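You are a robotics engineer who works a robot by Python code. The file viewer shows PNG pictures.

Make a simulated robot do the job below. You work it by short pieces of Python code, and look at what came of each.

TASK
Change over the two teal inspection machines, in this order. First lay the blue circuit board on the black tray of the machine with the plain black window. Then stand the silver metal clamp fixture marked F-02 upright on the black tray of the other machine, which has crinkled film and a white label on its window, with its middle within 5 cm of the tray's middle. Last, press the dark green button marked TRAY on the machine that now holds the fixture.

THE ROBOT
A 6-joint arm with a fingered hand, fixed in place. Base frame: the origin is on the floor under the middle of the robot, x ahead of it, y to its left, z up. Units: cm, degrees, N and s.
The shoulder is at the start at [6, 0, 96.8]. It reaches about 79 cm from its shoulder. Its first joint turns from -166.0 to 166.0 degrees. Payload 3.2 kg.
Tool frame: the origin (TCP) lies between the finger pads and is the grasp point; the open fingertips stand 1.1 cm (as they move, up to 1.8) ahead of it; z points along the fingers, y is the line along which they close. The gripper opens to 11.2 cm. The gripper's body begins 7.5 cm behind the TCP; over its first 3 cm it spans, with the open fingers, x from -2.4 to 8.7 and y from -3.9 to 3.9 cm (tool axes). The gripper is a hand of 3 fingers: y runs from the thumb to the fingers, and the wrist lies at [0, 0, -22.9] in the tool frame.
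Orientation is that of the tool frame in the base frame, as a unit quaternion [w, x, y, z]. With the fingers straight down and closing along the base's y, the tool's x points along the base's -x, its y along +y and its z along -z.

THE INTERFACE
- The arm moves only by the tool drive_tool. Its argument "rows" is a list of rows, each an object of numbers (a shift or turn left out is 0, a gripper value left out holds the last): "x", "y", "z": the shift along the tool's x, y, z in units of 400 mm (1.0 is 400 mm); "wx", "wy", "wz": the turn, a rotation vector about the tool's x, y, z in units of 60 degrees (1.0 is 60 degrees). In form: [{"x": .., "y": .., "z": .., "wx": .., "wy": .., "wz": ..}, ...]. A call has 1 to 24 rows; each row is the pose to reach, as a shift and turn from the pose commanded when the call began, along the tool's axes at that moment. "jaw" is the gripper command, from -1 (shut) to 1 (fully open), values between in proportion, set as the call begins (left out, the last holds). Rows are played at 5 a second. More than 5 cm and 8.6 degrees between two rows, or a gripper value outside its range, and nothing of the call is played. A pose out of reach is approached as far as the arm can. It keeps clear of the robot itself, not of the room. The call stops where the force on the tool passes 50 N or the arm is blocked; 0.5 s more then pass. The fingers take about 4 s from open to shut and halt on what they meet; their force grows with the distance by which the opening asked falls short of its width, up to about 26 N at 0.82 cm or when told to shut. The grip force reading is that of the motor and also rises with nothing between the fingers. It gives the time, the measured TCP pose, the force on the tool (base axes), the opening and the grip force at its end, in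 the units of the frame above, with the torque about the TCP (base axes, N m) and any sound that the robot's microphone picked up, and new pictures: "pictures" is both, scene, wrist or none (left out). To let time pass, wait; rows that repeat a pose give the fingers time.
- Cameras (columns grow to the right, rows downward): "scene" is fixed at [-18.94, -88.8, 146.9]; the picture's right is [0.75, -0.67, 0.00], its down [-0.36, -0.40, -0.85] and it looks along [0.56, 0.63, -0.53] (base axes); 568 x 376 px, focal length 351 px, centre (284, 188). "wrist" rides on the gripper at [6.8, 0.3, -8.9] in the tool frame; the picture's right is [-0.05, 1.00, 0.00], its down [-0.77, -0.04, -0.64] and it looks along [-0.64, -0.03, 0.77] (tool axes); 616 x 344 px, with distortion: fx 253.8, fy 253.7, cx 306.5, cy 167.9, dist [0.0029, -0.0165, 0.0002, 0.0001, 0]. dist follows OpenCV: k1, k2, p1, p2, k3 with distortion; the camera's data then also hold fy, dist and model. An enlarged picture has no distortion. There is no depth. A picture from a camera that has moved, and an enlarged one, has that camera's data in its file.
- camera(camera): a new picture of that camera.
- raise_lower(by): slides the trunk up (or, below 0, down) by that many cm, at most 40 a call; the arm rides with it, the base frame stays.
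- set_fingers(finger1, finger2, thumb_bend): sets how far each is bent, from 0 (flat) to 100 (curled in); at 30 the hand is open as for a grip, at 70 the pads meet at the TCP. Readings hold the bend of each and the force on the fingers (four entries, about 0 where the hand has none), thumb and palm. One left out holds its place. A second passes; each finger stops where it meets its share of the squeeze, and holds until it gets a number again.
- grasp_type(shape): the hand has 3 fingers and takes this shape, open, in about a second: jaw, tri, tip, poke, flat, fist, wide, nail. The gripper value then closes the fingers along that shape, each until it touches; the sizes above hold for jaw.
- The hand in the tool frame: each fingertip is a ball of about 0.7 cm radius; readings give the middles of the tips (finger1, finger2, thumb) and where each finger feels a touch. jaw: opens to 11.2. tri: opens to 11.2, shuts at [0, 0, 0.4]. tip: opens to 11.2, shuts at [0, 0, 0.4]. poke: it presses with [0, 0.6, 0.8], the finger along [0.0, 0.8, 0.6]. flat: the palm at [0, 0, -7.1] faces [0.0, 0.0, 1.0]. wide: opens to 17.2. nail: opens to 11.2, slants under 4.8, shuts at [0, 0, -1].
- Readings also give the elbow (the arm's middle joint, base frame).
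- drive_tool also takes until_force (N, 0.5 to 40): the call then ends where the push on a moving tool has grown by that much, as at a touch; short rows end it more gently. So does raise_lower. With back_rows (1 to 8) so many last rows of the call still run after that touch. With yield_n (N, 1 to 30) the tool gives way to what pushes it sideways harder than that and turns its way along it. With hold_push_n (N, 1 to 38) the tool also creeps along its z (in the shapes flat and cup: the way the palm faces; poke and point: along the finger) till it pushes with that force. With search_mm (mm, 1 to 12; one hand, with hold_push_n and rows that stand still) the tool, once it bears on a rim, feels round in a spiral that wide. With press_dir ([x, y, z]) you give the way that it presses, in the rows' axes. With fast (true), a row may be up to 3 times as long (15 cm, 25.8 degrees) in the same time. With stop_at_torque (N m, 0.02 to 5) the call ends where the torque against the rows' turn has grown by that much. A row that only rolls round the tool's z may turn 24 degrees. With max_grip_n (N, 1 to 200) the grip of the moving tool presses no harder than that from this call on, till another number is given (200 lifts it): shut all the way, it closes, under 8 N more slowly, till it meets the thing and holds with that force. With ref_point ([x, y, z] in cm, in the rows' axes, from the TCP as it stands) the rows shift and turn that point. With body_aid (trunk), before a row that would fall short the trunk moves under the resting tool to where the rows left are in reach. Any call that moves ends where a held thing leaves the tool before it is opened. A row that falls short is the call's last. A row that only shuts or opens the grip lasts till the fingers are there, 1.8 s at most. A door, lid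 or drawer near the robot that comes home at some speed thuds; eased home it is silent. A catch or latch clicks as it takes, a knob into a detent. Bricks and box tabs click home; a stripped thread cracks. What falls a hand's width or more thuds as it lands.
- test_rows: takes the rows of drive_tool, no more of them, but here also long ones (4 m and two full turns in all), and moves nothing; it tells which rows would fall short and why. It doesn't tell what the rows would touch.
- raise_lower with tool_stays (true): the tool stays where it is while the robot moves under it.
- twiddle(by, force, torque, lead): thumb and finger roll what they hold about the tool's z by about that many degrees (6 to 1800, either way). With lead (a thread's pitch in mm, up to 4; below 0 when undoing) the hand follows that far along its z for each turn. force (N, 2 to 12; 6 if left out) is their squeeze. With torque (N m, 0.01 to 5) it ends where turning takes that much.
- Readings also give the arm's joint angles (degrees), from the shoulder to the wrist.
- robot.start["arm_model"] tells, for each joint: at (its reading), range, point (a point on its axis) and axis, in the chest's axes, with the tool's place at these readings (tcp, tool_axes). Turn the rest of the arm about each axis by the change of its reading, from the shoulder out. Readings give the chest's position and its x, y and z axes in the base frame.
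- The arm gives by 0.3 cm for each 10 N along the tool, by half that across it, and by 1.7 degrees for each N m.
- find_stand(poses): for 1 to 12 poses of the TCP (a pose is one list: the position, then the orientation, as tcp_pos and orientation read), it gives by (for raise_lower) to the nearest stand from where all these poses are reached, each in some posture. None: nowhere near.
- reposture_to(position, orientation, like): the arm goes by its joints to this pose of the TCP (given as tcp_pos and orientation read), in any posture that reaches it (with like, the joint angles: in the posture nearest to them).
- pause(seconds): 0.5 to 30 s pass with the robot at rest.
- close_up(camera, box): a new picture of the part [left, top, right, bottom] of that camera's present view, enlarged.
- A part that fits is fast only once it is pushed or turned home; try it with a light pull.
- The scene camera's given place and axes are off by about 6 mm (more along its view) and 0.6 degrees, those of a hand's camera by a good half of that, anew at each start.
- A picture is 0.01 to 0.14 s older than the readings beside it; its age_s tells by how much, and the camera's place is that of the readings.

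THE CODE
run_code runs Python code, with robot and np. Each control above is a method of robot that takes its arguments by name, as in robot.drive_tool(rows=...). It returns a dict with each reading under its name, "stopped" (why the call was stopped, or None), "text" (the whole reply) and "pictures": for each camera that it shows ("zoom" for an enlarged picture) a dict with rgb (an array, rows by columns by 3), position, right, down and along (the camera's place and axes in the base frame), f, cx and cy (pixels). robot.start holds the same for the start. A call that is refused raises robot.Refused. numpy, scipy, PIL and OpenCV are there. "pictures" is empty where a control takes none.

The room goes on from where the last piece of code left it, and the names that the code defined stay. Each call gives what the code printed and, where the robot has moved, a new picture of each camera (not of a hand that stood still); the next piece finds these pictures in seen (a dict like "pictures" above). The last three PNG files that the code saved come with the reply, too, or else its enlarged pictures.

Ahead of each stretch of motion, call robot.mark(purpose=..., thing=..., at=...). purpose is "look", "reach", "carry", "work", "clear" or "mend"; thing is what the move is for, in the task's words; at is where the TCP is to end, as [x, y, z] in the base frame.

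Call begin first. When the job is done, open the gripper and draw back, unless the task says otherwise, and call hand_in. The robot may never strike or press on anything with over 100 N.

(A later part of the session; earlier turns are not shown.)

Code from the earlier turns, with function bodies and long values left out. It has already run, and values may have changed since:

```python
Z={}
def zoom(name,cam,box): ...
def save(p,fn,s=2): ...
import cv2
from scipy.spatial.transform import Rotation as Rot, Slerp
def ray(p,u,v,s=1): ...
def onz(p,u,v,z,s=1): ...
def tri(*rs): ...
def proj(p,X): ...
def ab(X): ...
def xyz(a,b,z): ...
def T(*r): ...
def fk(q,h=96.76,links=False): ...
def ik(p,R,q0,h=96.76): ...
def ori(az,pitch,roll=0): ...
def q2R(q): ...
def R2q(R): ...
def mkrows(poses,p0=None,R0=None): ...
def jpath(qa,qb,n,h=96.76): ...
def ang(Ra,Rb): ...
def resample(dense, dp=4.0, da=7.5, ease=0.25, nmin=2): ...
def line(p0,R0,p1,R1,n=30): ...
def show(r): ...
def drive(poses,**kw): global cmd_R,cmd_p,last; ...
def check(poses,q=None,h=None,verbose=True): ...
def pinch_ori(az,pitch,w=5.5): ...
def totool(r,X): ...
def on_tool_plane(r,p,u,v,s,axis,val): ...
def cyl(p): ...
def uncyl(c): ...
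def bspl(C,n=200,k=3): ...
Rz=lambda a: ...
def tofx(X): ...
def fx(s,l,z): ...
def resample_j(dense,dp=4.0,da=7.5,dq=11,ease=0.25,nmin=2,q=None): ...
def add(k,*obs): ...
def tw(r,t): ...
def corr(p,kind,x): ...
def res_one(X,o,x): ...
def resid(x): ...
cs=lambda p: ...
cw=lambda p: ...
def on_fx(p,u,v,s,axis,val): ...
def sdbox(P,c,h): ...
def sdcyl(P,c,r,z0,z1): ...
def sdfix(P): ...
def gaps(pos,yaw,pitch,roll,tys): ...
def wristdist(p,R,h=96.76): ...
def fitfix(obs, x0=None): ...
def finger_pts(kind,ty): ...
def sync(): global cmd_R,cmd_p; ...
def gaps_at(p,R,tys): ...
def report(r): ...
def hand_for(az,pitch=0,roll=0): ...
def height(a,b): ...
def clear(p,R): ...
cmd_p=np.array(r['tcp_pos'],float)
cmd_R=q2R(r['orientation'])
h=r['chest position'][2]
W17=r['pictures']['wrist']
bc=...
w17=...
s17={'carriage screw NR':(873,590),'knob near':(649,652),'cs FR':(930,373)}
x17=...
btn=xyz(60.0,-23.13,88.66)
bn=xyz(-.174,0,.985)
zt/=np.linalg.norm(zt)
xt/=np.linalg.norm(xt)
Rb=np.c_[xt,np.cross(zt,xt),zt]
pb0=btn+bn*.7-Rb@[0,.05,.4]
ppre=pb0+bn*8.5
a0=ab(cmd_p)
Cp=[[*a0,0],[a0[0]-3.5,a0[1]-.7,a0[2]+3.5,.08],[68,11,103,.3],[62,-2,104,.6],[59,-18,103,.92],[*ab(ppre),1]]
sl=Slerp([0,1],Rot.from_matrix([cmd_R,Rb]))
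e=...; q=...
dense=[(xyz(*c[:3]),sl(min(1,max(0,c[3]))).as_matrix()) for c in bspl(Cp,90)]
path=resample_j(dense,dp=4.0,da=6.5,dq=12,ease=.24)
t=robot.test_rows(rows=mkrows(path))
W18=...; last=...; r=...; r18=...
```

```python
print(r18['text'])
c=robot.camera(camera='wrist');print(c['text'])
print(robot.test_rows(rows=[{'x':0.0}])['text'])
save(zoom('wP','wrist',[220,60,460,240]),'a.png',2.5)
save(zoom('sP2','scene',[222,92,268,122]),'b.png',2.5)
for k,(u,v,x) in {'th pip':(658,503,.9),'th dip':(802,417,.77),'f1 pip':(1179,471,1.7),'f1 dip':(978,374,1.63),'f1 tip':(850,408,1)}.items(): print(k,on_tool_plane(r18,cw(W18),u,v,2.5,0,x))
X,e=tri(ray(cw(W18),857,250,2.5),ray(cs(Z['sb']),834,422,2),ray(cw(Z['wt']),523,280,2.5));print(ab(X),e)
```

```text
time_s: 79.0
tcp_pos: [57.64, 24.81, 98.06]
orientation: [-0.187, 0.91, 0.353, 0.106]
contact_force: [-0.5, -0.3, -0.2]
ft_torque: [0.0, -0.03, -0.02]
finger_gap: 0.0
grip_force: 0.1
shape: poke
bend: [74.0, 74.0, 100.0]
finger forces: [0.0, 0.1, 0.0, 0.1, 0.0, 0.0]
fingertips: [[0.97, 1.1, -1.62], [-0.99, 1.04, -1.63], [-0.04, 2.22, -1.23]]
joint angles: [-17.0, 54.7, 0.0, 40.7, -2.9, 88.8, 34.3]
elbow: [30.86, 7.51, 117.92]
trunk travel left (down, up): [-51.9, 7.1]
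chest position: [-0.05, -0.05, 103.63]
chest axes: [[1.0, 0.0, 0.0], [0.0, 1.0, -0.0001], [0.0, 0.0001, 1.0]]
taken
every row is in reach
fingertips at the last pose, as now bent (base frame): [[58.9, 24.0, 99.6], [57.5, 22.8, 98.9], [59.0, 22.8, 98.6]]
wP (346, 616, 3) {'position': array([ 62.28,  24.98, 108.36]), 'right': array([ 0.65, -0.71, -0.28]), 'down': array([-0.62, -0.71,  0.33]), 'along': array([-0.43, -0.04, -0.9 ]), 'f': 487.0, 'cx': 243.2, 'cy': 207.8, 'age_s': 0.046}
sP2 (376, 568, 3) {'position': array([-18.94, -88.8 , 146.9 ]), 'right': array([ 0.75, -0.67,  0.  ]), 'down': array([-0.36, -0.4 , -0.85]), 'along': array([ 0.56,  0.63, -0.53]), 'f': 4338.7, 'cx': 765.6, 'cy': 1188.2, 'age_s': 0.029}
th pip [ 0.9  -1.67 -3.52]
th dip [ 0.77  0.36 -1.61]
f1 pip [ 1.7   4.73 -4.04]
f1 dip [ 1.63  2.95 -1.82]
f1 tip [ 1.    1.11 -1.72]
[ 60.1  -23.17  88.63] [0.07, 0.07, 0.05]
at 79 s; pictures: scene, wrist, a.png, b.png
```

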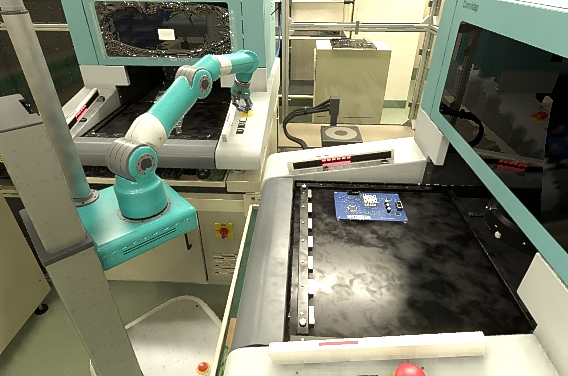

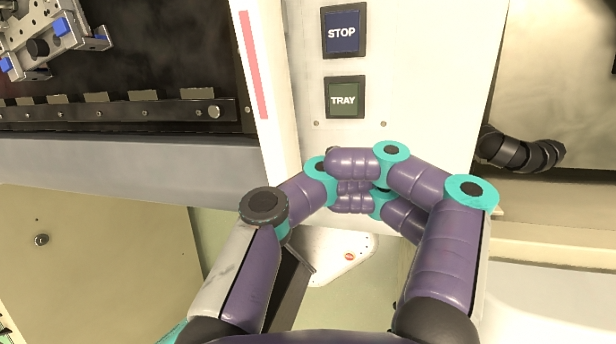

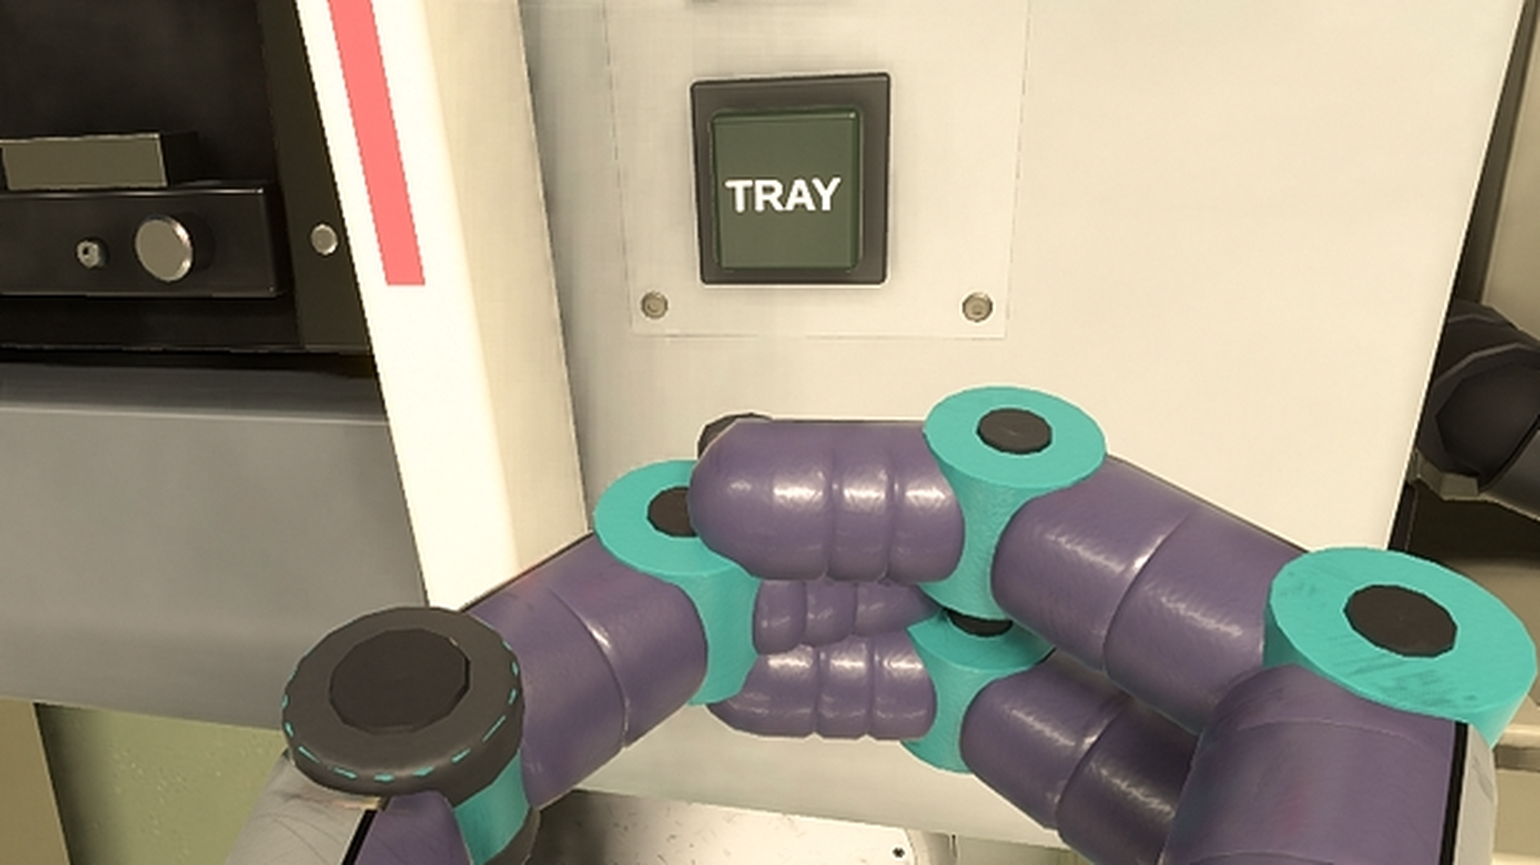

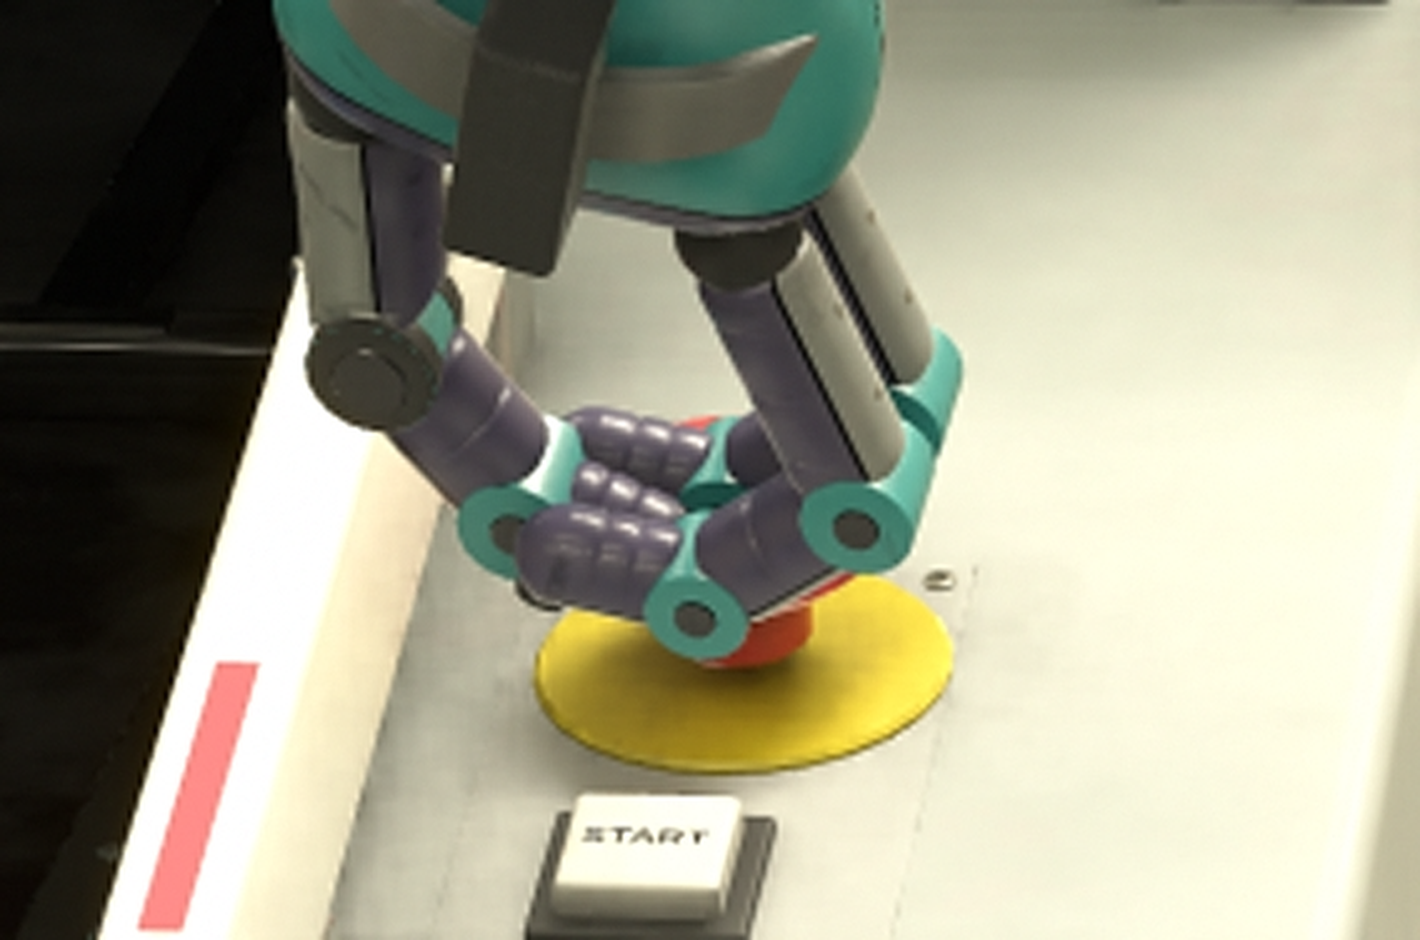

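```python
r=robot.set_fingers(thumb_bend=70);last=r;show(r)
tt=np.array(r['fingertips'][2])
if tt[2]>0 and r['fingertips'][1][2]<-1.2:
    sync()
    btn=xyz(60.05,-23.17,88.63)
    pb0=btn+bn*.72-Rb@tt
    robot.mark(purpose='reach',thing='dark green TRAY button',at=[float(v) for v in pb0])
    r=drive(resample(line(cmd_p,cmd_R,pb0+bn*1.0,Rb),dp=2,ease=.3),pictures='both');r19=r
    print('tip',ab(tw(r,r['fingertips'][2])),'aim',ab(btn+bn*1.72))
    save(zoom('wP2','wrist',[200,60,460,240]),'a.png',2.5)
    save(zoom('sP3','scene',[220,108,268,140]),'b.png',2.5)
```

```text
stopped None | time_s 80.0 | tcp_pos [57.64, 24.82, 98.06] | orientation [-0.187, 0.91, 0.353, 0.106] | contact_force [0.6, 0.0, 0.1] | ft_torque [-0.04, -0.01, -0.02] | finger_gap 1.08 | grip_force 0.1 | bend [80.0, 80.0, 79.0] | finger forces [0.0, 0.0, 0.1, 0.1, 0.0, 0.1] | fingertips [[0.99, 0.96, -2.72], [-1.02, 1.02, -2.71], [-0.02, 0.14, -0.39]] | joint angles [-17.0, 54.7, 0.0, 40.7, -2.9, 88.8, 34.3] | chest position [-0.05, -0.05, 103.63] | ab [ 58.31 -23.21  98.06]
   mean force [0.18, -0.04, -0.14]
at 80 s; pictures: scene, wrist
```

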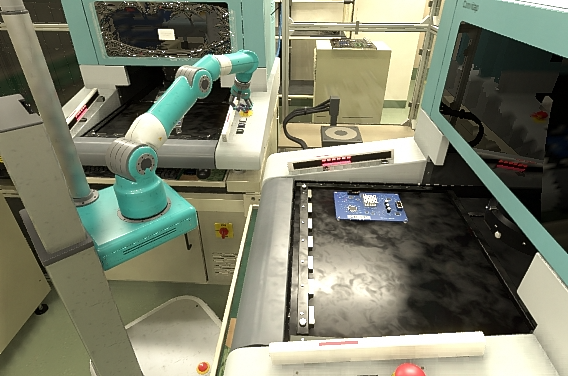

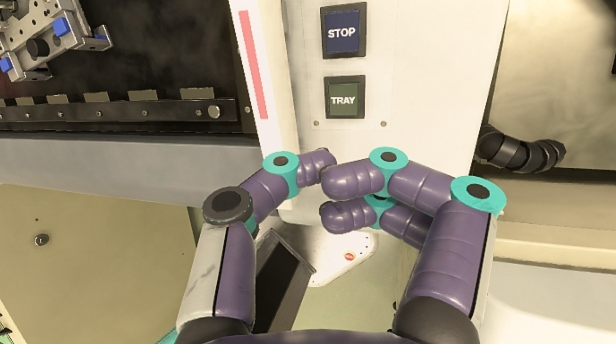

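```python
sync()
btn=xyz(60.05,-23.17,88.63)
pb0=btn+bn*.72-Rb@np.array([0,-.8,.3])
robot.mark(purpose='reach',thing='dark green TRAY button',at=[float(v) for v in pb0])
r=drive(resample(line(cmd_p,cmd_R,pb0+bn*1.5,Rb),dp=1.4,ease=.3),pictures='both');r19=r
print('tip',ab(tw(r,r['fingertips'][2])),'aim',ab(btn+bn*2.22))
save(zoom('wP2','wrist',[200,60,460,240]),'a.png',2.5)
save(zoom('sP3','scene',[220,108,268,140]),'b.png',2.5)
```

```text
sync 15 0.24 [-0.04 -0.   -0.01] 0.06
stopped None | time_s 81.9 | tcp_pos [59.23, 25.2, 90.91] | orientation [-0.187, 0.911, 0.353, 0.106] | contact_force [0.2, 0.5, -0.1] | ft_torque [0.0, 0.02, 0.0] | finger_gap 1.32 | grip_force 0.0 | bend [80.0, 80.0, 74.0] | finger forces [0.1, 0.0, 0.0, 0.1, 0.0, 0.0] | fingertips [[0.99, 0.96, -2.72], [-1.02, 1.02, -2.71], [0.03, -0.2, -0.36]] | joint angles [-16.9, 62.6, 0.0, 40.4, 1.4, 80.1, 34.2] | chest position [-0.04, -0.05, 103.63] | ab [ 59.7  -24.06  90.91]
   joints allow a turn about the tool's z of [130.0, -200.0]
err [0.13 0.07 0.03] 0.19
tip [ 59.61 -23.96  91.3 ] aim [ 59.66 -23.17  90.82]
wP2 (346, 616, 3) {'position': array([ 63.7 ,  25.15, 101.09]), 'right': array([ 0.65, -0.71, -0.28]), 'down': array([-0.63, -0.7 ,  0.34]), 'along': array([-0.43, -0.04, -0.9 ]), 'f': 487.0, 'cx': 262.4, 'cy': 207.8, 'age_s': 0.047}
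sP3 (376, 568, 3) {'position': array([-18.94, -88.8 , 146.9 ]), 'right': array([ 0.75, -0.67,  0.  ]), 'down': array([-0.36, -0.4 , -0.85]), 'along': array([ 0.56,  0.63, -0.53]), 'f': 4128.6, 'cx': 754.0, 'cy': 940.0, 'age_s': 0.03}
at 82 s; pictures: scene, wrist, a.png, b.png
```

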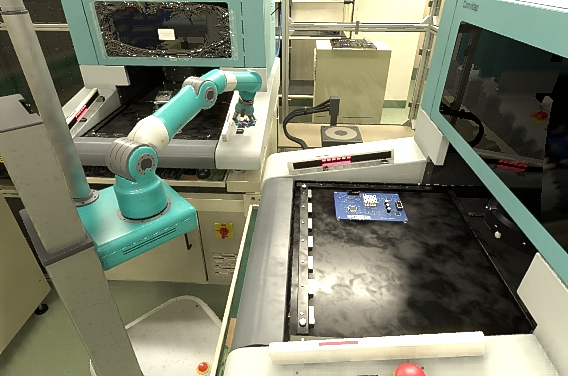

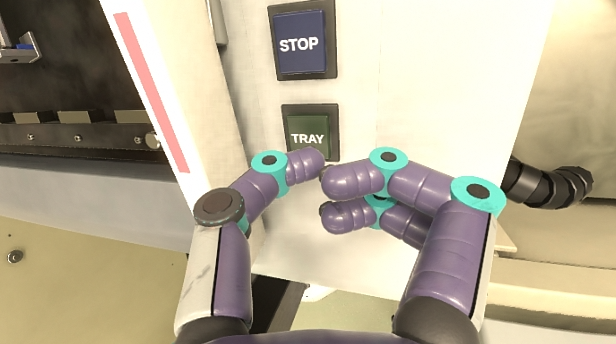

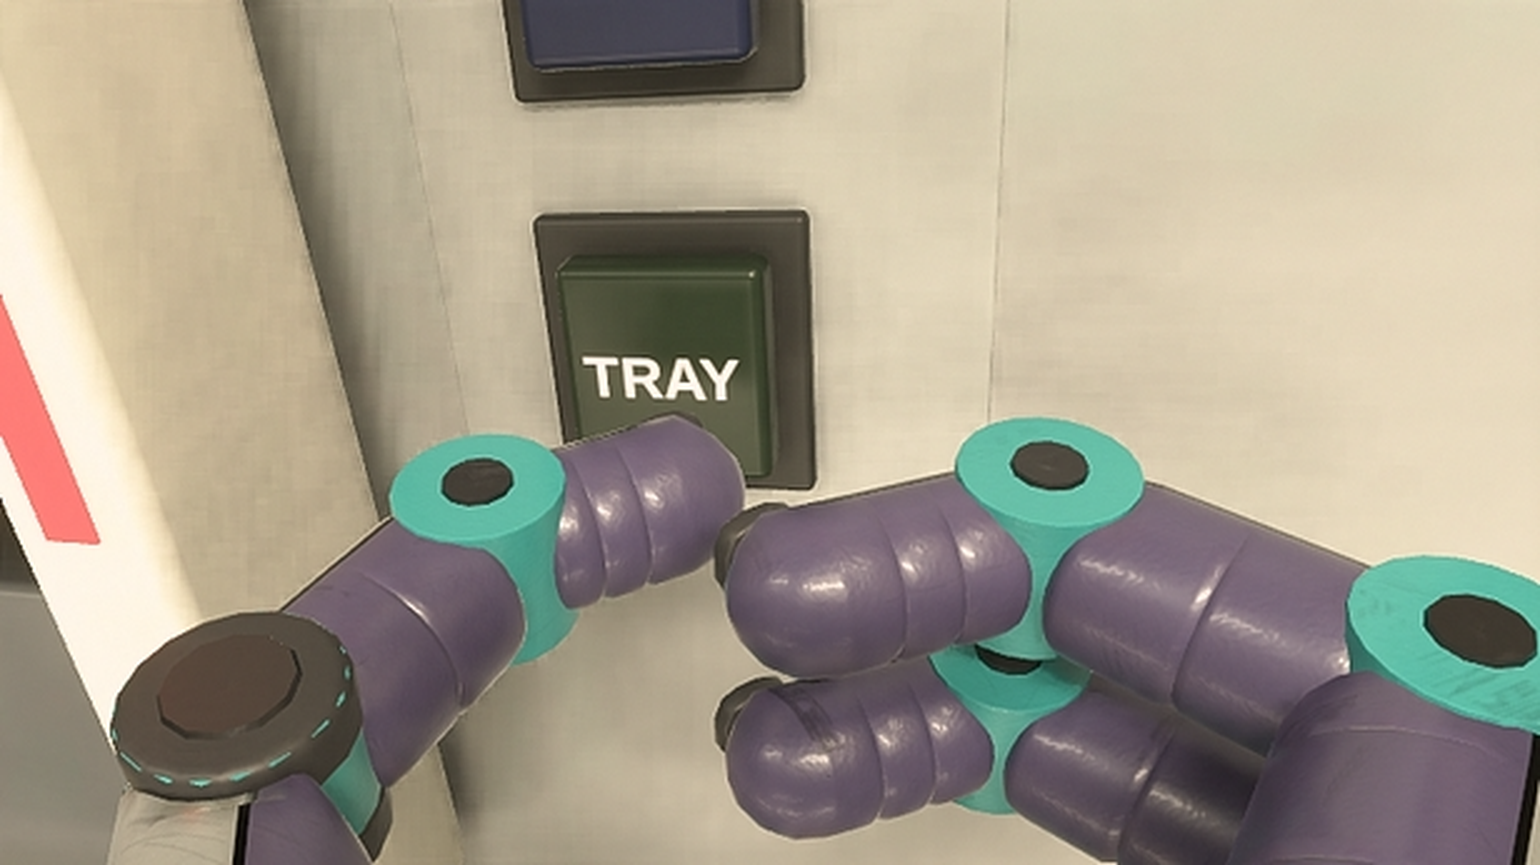

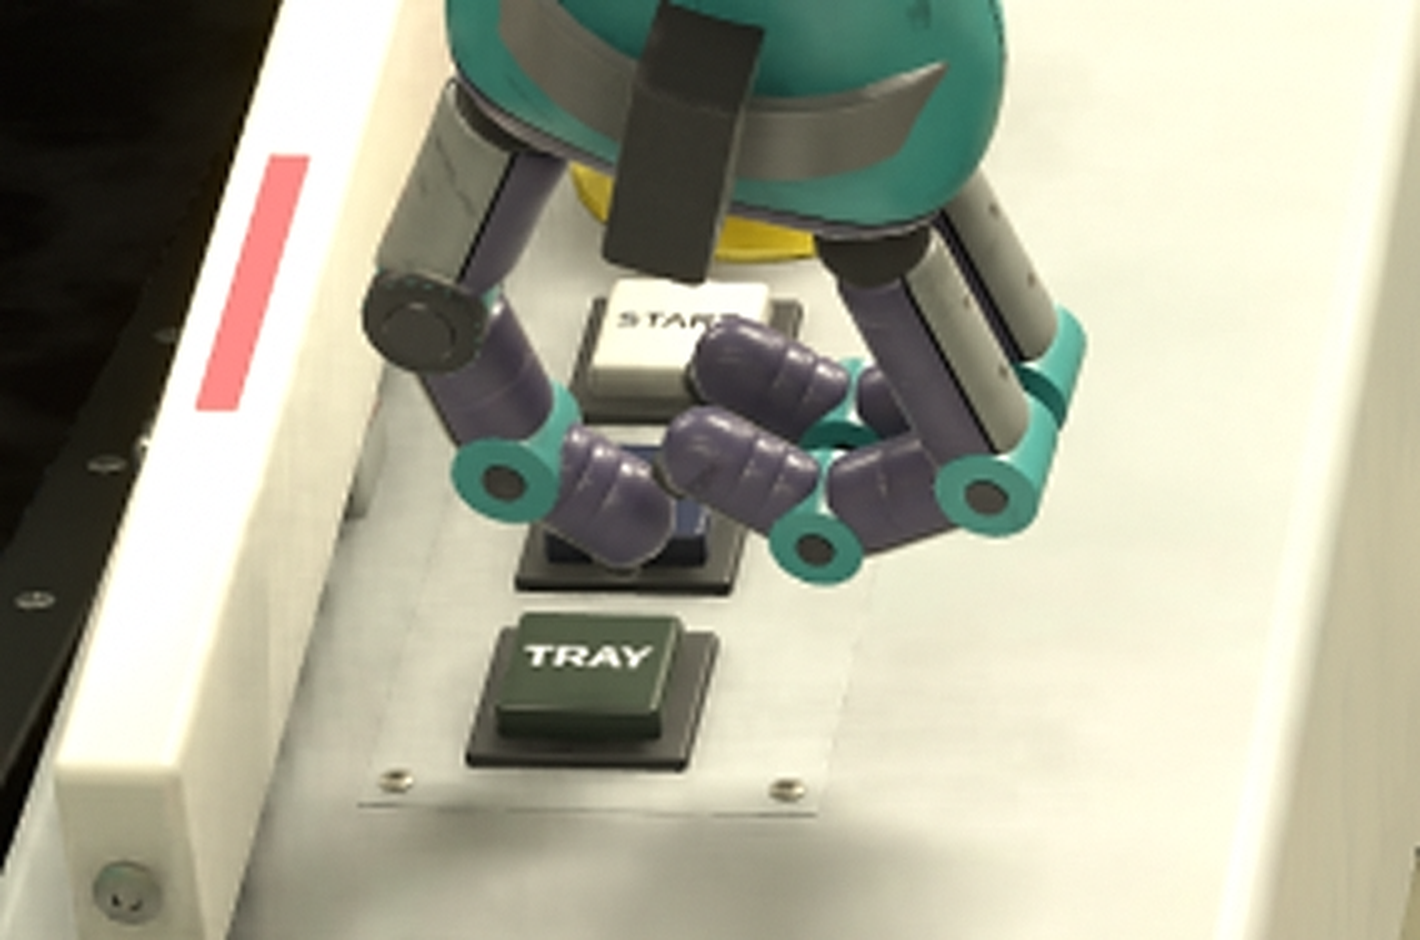

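```python
tt=np.array([0,-.2,-.36]);off=np.array(r19['tcp_pos'])-cmd_p
pb0=xyz(60.05,-23.32,88.63)+bn*.72-Rb@tt-off
robot.mark(purpose='work',thing='dark green TRAY button',at=[float(v) for v in pb0-bn*.6])
pts=bspl([cmd_p,pb0+bn*1.1,pb0+bn*.3],5)[1:]
path=[(p,Rb) for p in pts]+[(pb0+bn*d,Rb) for d in np.arange(.15,-1.25,-.125)]
r=drive(path,until_force=10,pictures='both');r20=r
print(r['text']);print('depth',(btn-tw(r,r['fingertips'][2]))@bn+.72,[ab(tw(r,t)) if t else None for t in r.get('touch',[])])
save(zoom('wP3','wrist',[200,60,460,240]),'a.png',2.5)
save(zoom('sP4','scene',[220,108,268,140]),'b.png',2.5)
```

```text
stopped stopped in row 13: the force on the tool changed by as much as was asked; the commanded pose now lies on the row's line, as far along as the tool got | time_s 85.1 | tcp_pos [59.02, 25.89, 88.71] | orientation [-0.187, 0.911, 0.353, 0.106] | contact_force [-0.5, -0.3, -0.5] | ft_torque [0.01, 0.04, 0.0] | finger_gap 1.29 | grip_force 0.0 | bend [80.0, 80.0, 65.0] | finger forces [0.0, 0.0, 0.0, 0.0, 0.0, 0.0] | fingertips [[0.99, 0.96, -2.72], [-1.02, 1.02, -2.71], [0.06, -0.65, -0.78]] | joint angles [-17.6, 64.0, 0.0, 42.1, 3.2, 76.2, 35.0] | chest position [-0.05, -0.04, 103.62] | ab [ 60.04 -23.43  88.71]
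   joints allow a turn about the tool's z of [130.0, -200.0]
   heard click
   stopped in row 13 the force on the tool changed by as much as was asked; the commanded pose now lies on the row's line, as far along as the tool got
err [-0.02 -0.09  0.99] 0.19
time_s: 85.1
tcp_pos: [59.02, 25.89, 88.71]
orientation: [-0.187, 0.911, 0.353, 0.106]
contact_force: [-0.5, -0.3, -0.5]
ft_torque: [0.01, 0.04, 0.0]
finger_gap: 1.29
grip_force: 0.0
shape: fingers
bend: [80.0, 80.0, 65.0]
finger forces: [0.0, 0.0, 0.0, 0.0, 0.0, 0.0]
fingertips: [[0.99, 0.96, -2.72], [-1.02, 1.02, -2.71], [0.06, -0.65, -0.78]]
joint angles: [-17.6, 64.0, 0.0, 42.1, 3.2, 76.2, 35.0]
elbow: [32.79, 8.56, 113.65]
joints allow a turn about the tool's z of: [130.0, -200.0]
trunk travel left (down, up): [-52.0, 7.0]
chest position: [-0.05, -0.04, 103.62]
chest axes: [[1.0, -0.0002, 0.0], [0.0002, 1.0, -0.0002], [0.0, 0.0002, 1.0]]
heard: click
stopped in row 13: the force on the tool changed by as much as was asked; the commanded pose now lies on the row's line, as far along as the tool got
depth -0.2831024867291465 []
wP3 (346, 616, 3) {'position': array([63.52, 26.04, 99.02]), 'right': array([ 0.65, -0.71, -0.28]), 'down': array([-0.63, -0.7 ,  0.34]), 'along': array([-0.43, -0.04, -0.9 ]), 'f': 487.0, 'cx': 262.4, 'cy': 207.8, 'age_s': 0.026}
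sP4 (376, 568, 3) {'position': array([-18.94, -88.8 , 146.9 ]), 'right': array([ 0.75, -0.67,  0.  ]), 'down': array([-0.36, -0.4 , -0.85]), 'along': array([ 0.56,  0.63, -0.53]), 'f': 4128.6, 'cx': 754.0, 'cy': 940.0, 'age_s': 0.042}
at 85 s; pictures: scene, wrist, a.png, b.png
```

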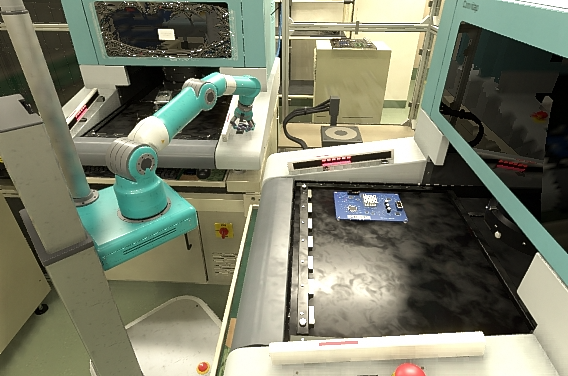

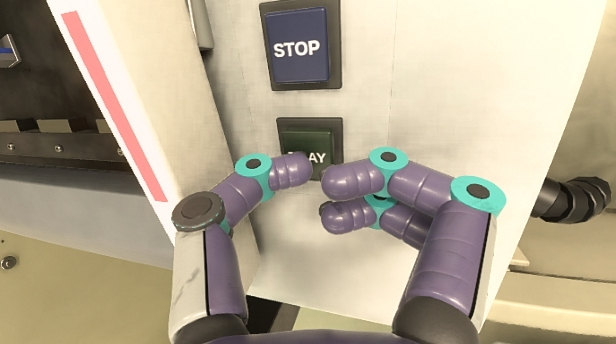

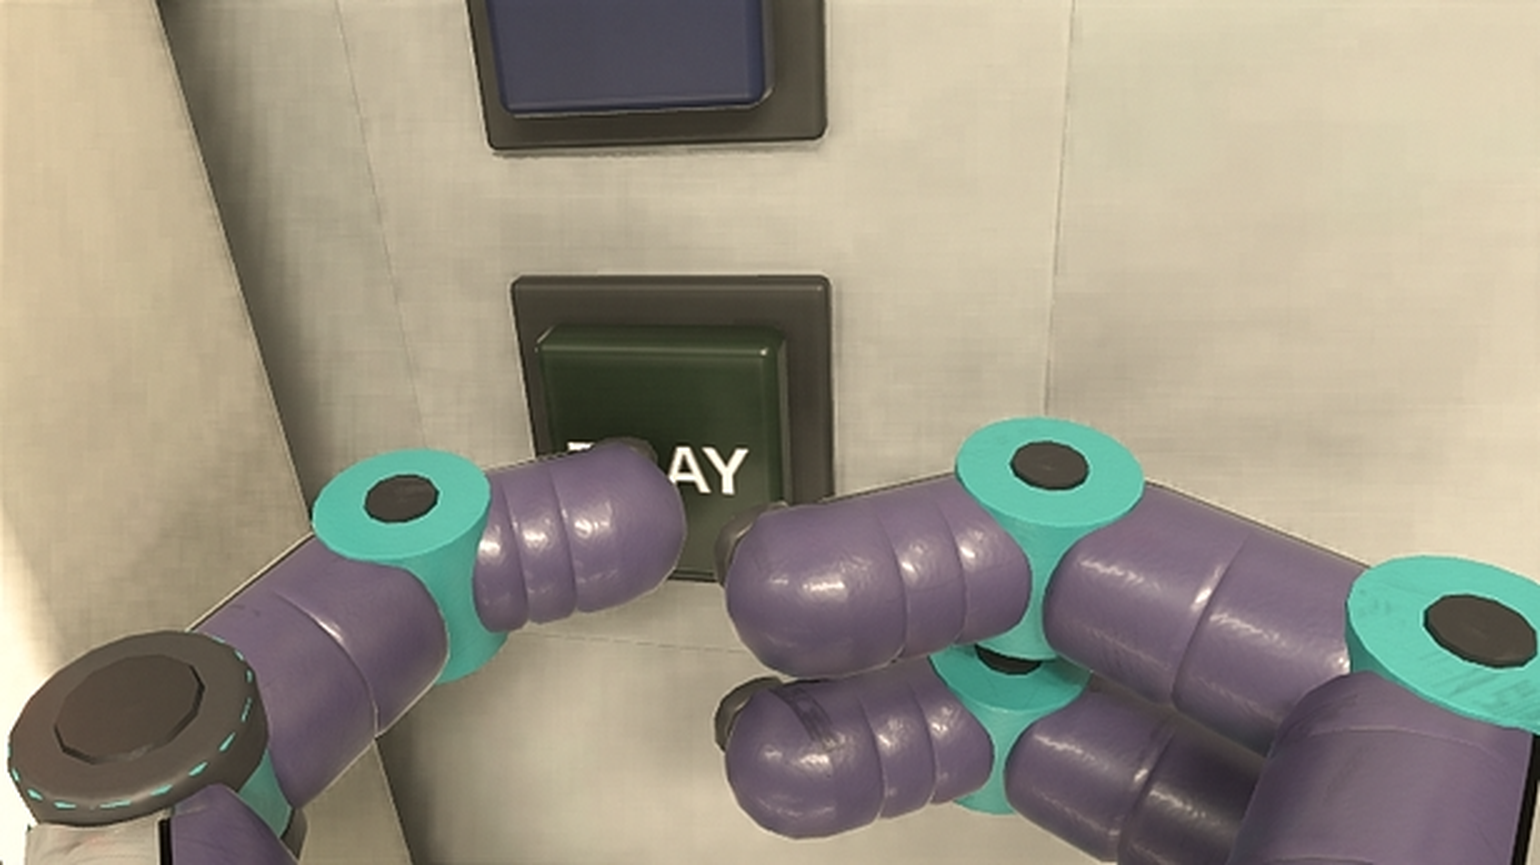

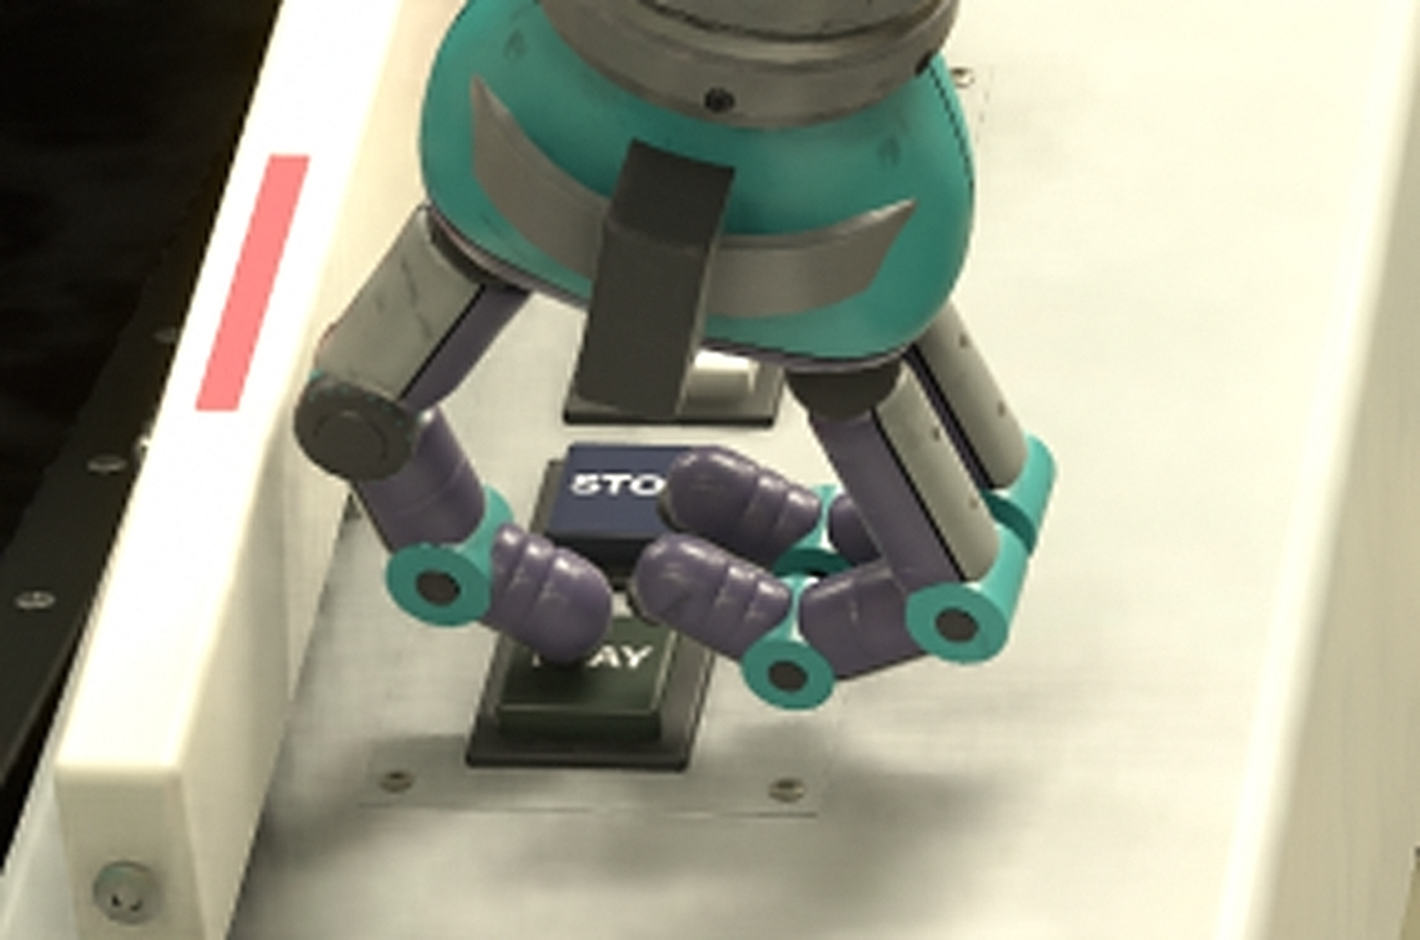

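```python
sync()
pe=xyz(52,-23,106);Re=ori(68,48,8)
robot.mark(purpose='clear',thing='dark green TRAY button',at=[float(v) for v in pe])
sl=Slerp([0,1],Rot.from_matrix([cmd_R,Re]))
Cp=[[*cmd_p,0],[*(cmd_p+bn*5+xyz(0,-.8,0)),0],[*(cmd_p+bn*11+xyz(-1,-.8,0)),.35],[*pe,1]]
dense=[(c[:3],sl(min(1,max(0,c[3]))).as_matrix()) for c in bspl(Cp,40)]
r=drive(resample_j(dense,dp=3,da=6,ease=.3))
r=robot.grasp_type(shape='jaw');last=r;show(r)
W21=robot.camera(camera='wrist')['pictures']['wrist']
save(W21,'a.png',2.5)
save(zoom('sA8','scene',[75,65,275,175]),'b.png',2.5)
save(zoom('sB9','scene',[290,170,440,270]),'c.png',2.5)
```

```text
sync 15 0.28 [-0.13  0.   -0.  ] 0.24
stopped None | time_s 87.8 | tcp_pos [53.1, 20.5, 105.99] | orientation [-0.22, 0.808, 0.468, 0.283] | contact_force [0.0, 0.3, -0.4] | ft_torque [0.03, -0.01, 0.0] | finger_gap 1.33 | grip_force 0.1 | bend [80.0, 80.0, 75.0] | finger forces [0.0, 0.0, 0.1, 0.0, 0.0, 0.1] | fingertips [[0.99, 0.96, -2.72], [-0.96, 0.86, -2.64], [0.05, -0.11, -0.15]] | joint angles [-8.7, 26.1, 0.0, 83.6, 27.0, 64.4, -0.4] | chest position [-0.05, -0.05, 103.63] | ab [ 52.04 -23.05 105.99]
   joints allow a turn about the tool's z of [170.0, -170.0]
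err [ 0.07 -0.01 -0.01] 0.18
stopped None | time_s 88.7 | tcp_pos [53.1, 20.52, 105.97] | orientation [-0.22, 0.808, 0.468, 0.282] | contact_force [-0.2, 0.4, -0.6] | ft_torque [-0.01, 0.02, 0.02] | finger_gap 11.19 | grip_force 0.2 | bend [31.0, 31.0, 30.0] | finger forces [0.0, 0.0, 0.1, 0.0, 0.1, 0.1] | fingertips [[1.04, 6.11, 0.53], [-0.97, 6.06, 0.53], [-0.01, -6.14, 0.39]] | joint angles [-8.7, 26.2, 0.0, 83.6, 27.0, 64.5, -0.4] | chest position [-0.05, -0.05, 103.63] | ab [ 52.06 -23.04 105.97]
sA8 (376, 568, 3) {'position': array([-18.94, -88.8 , 146.9 ]), 'right': array([ 0.75, -0.67,  0.  ]), 'down': array([-0.36, -0.4 , -0.85]), 'along': array([ 0.56,  0.63, -0.53]), 'f': 997.9, 'cx': 593.6, 'cy': 381.1, 'age_s': 0.022}
sB9 (376, 568, 3) {'position': array([-18.94, -88.8 , 146.9 ]), 'right': array([ 0.75, -0.67,  0.  ]), 'down': array([-0.36, -0.4 , -0.85]), 'along': array([ 0.56,  0.63, -0.53]), 'f': 1321.2, 'cx': -20.6, 'cy': 67.7, 'age_s': 0.022}
at 89 s; pictures: scene, wrist, a.png, b.png, c.png
```

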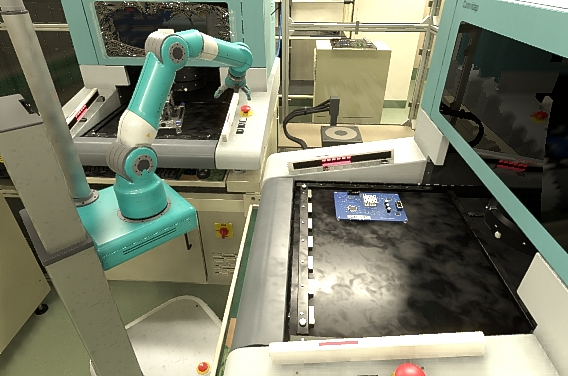

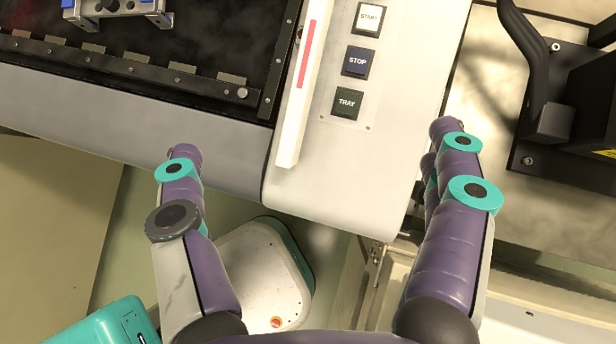

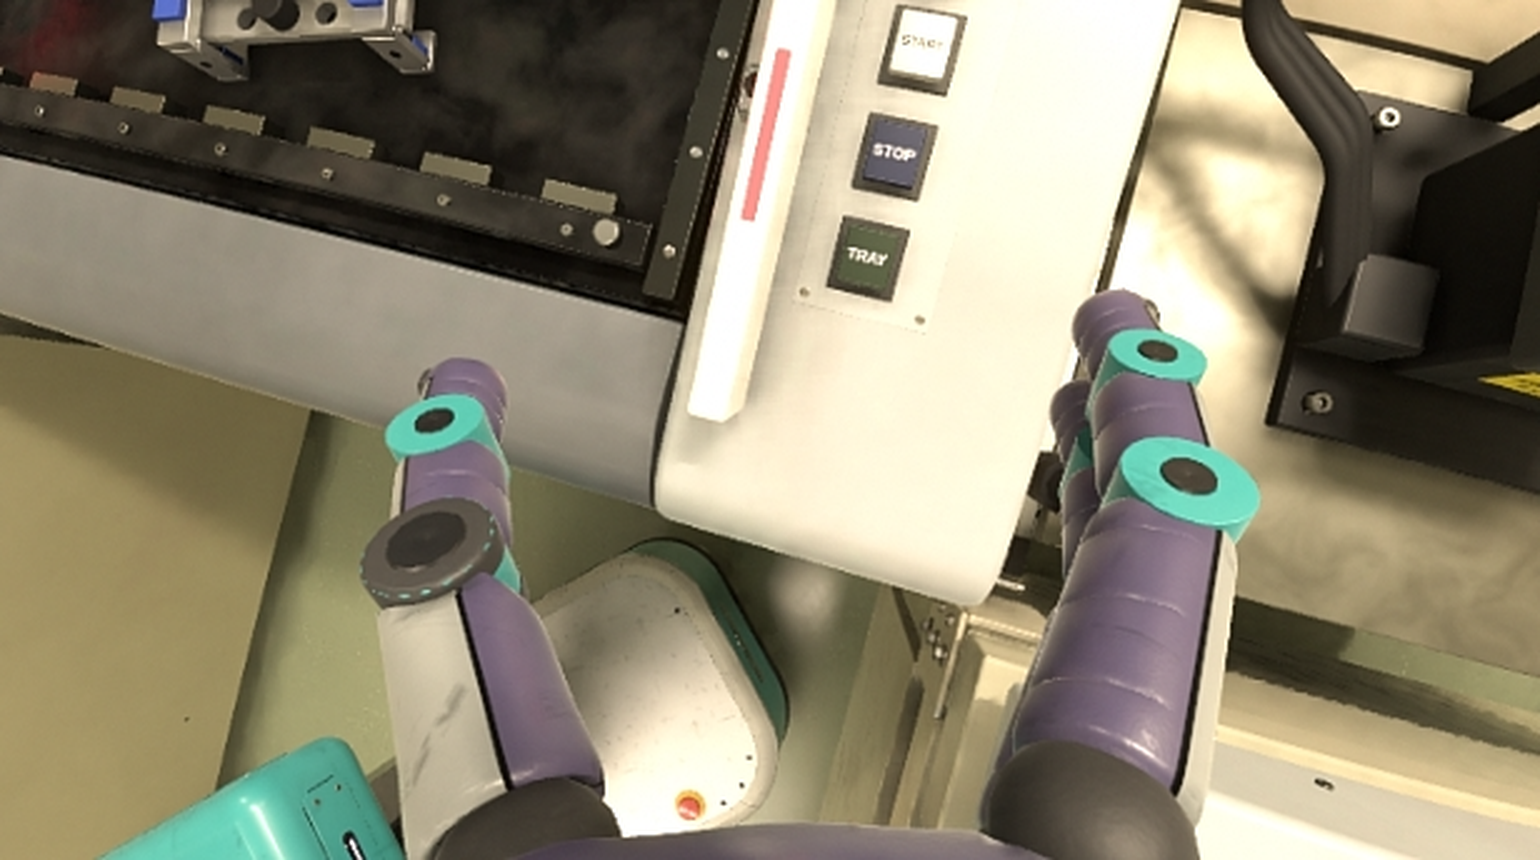

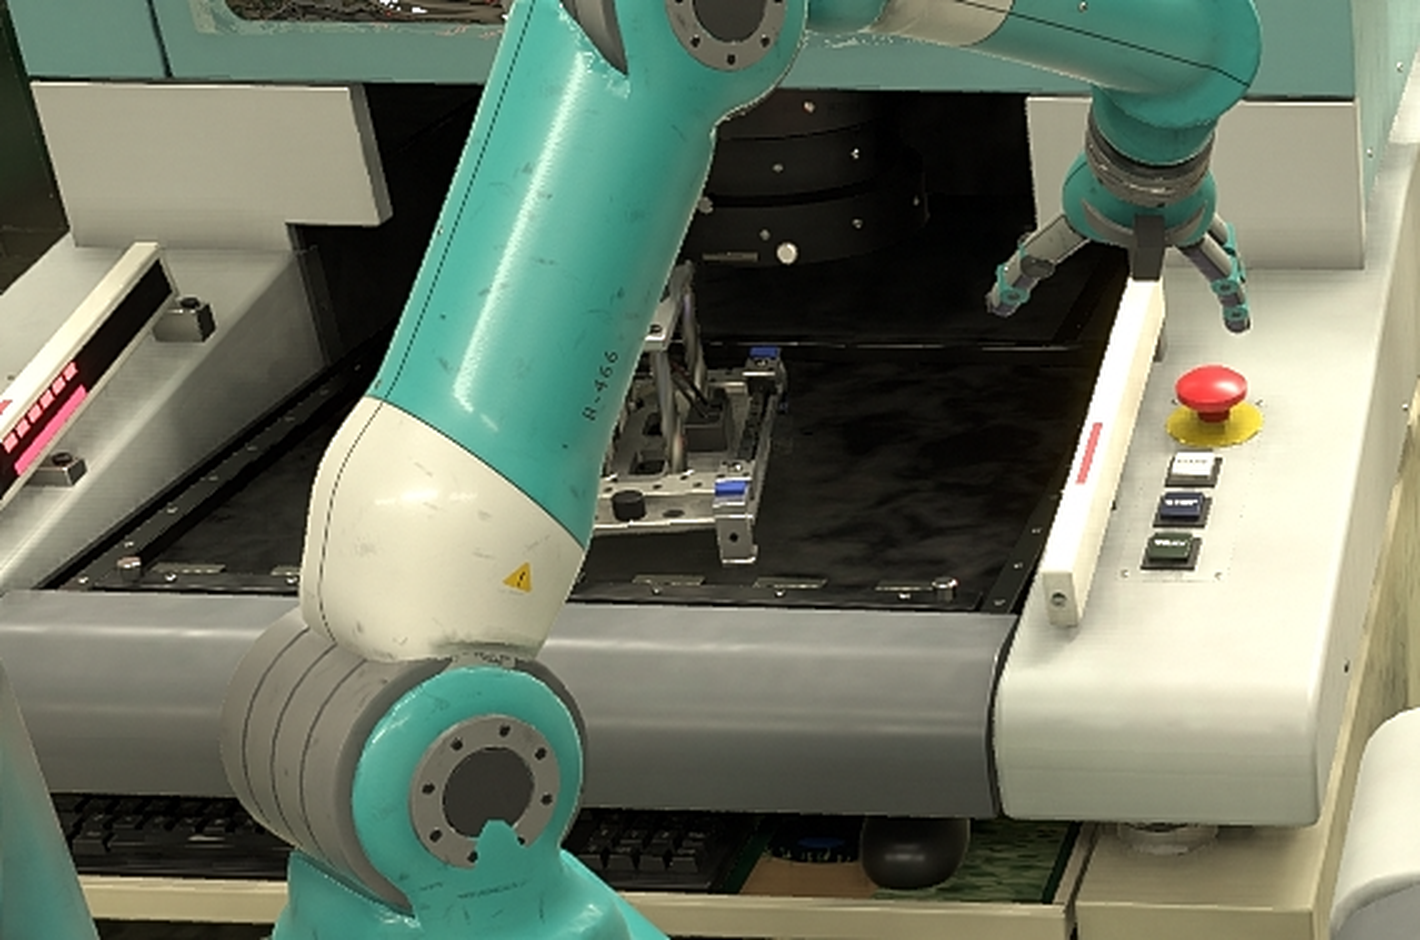

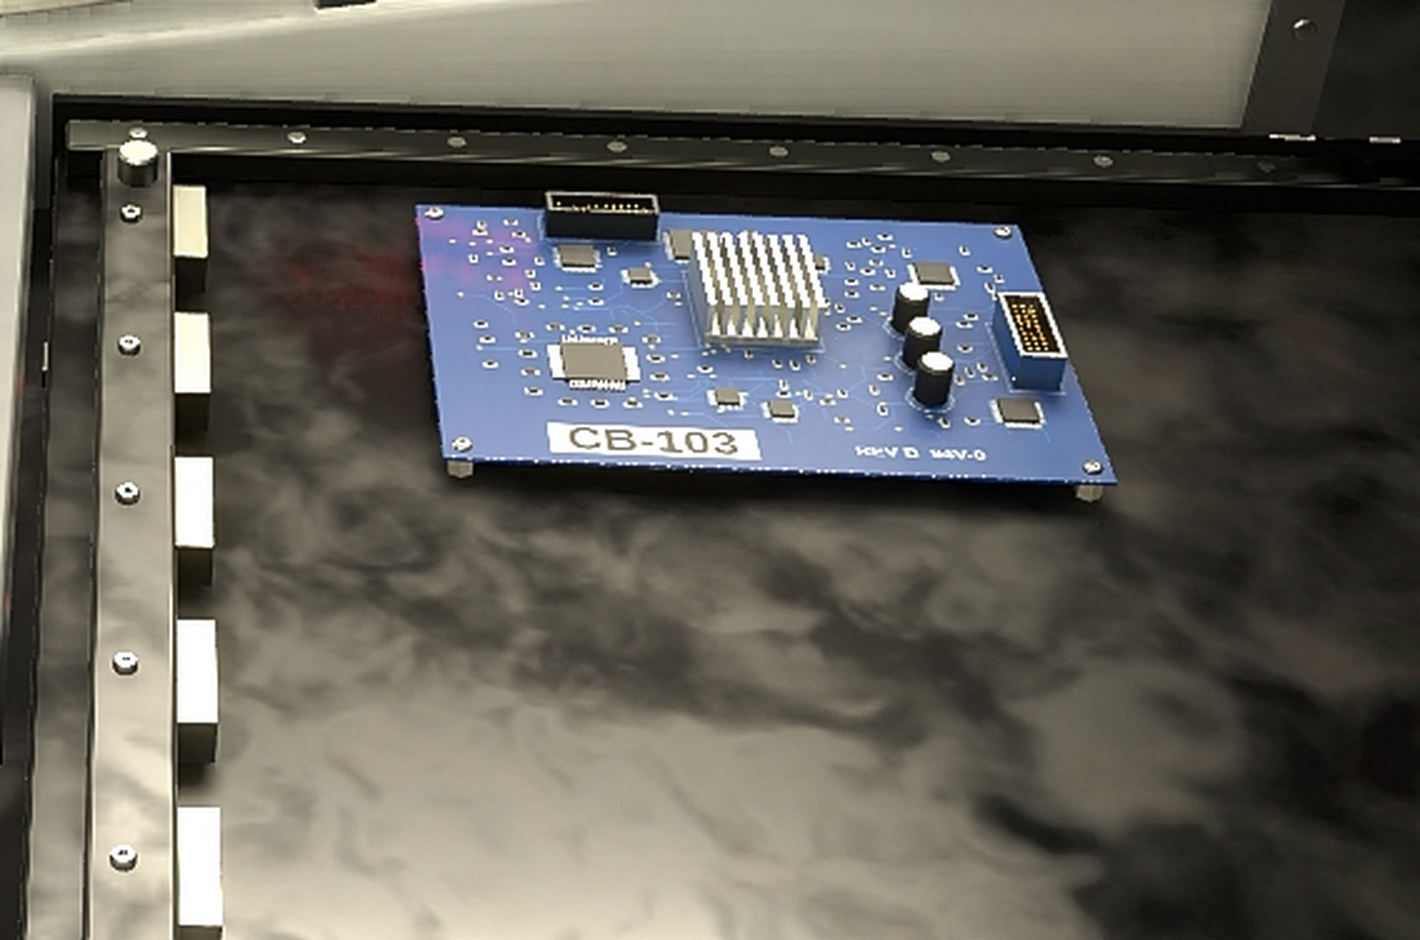

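```python
p=zoom('sA9','scene',[120,80,215,143])
g=lambda q:cv2.cvtColor(q['rgb'],cv2.COLOR_RGB2GRAY)
for nm,(x0,y0,x1,y1) in {'near foot':(325,225,375,322),'far foot':(352,130,400,190)}.items():
    m=cv2.matchTemplate(g(p),g(Z['sA6'])[y0:y1,x0:x1],cv2.TM_CCOEFF_NORMED);_,v,_,loc=cv2.minMaxLoc(m);print(nm,'shift px',loc[0]-x0,loc[1]-y0,round(v,2))
n_=onz(cs(p),873,590,88.6,2.5);f_=onz(cs(p),930,373,88.6,2.5);d=(f_-n_)/np.linalg.norm(f_-n_)
c=(n_+f_)/2+6.3*np.array([-d[1],d[0],0]);print(ab(c),np.linalg.norm(f_-n_),'from tray middle',np.linalg.norm(ab(c)[:2]-[82.1,15.35]))
save(p,'a.png',2)
```

```text
sA9 (376, 568, 3) {'position': array([-18.94, -88.8 , 146.9 ]), 'right': array([ 0.75, -0.67,  0.  ]), 'down': array([-0.36, -0.4 , -0.85]), 'along': array([ 0.56,  0.63, -0.53]), 'f': 2097.1, 'cx': 979.3, 'cy': 644.6, 'age_s': 0.022}
near foot shift px 0 0 0.99
far foot shift px 0 0 0.98
[79.04 14.68 88.6 ] 19.835042005664683 from tray middle 3.129586653748669
at 89 s; pictures: a.png
```

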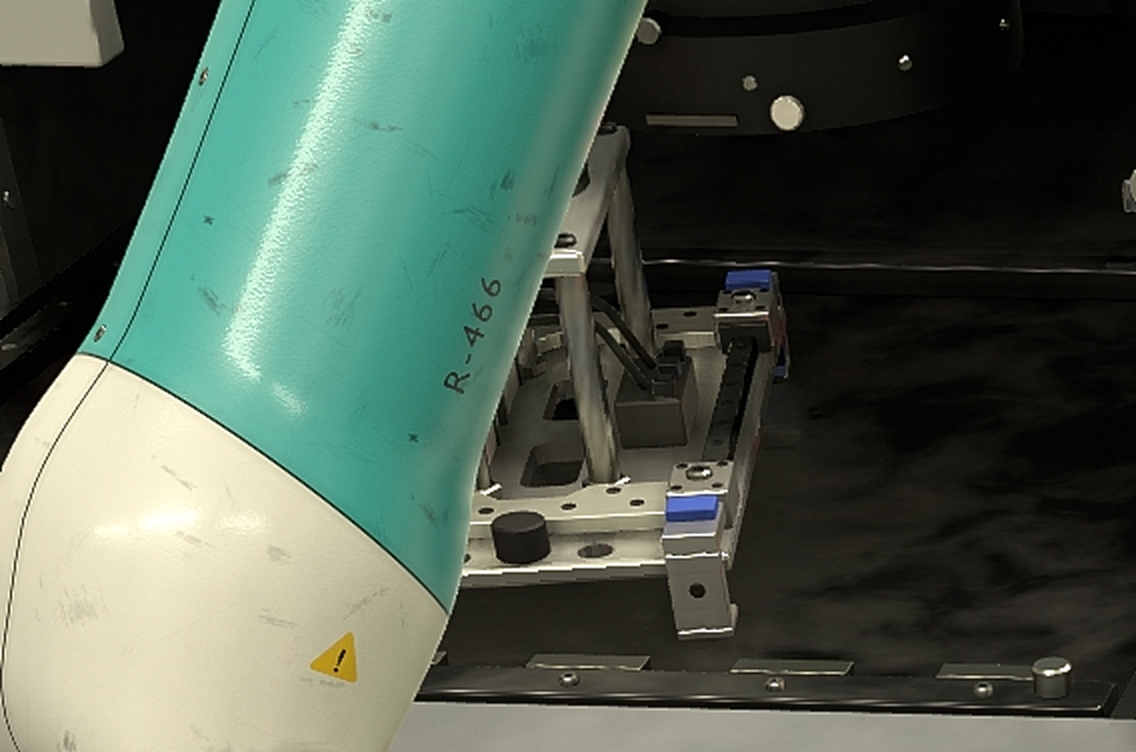

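Request:
hand_in()

```text
Handed in.
```

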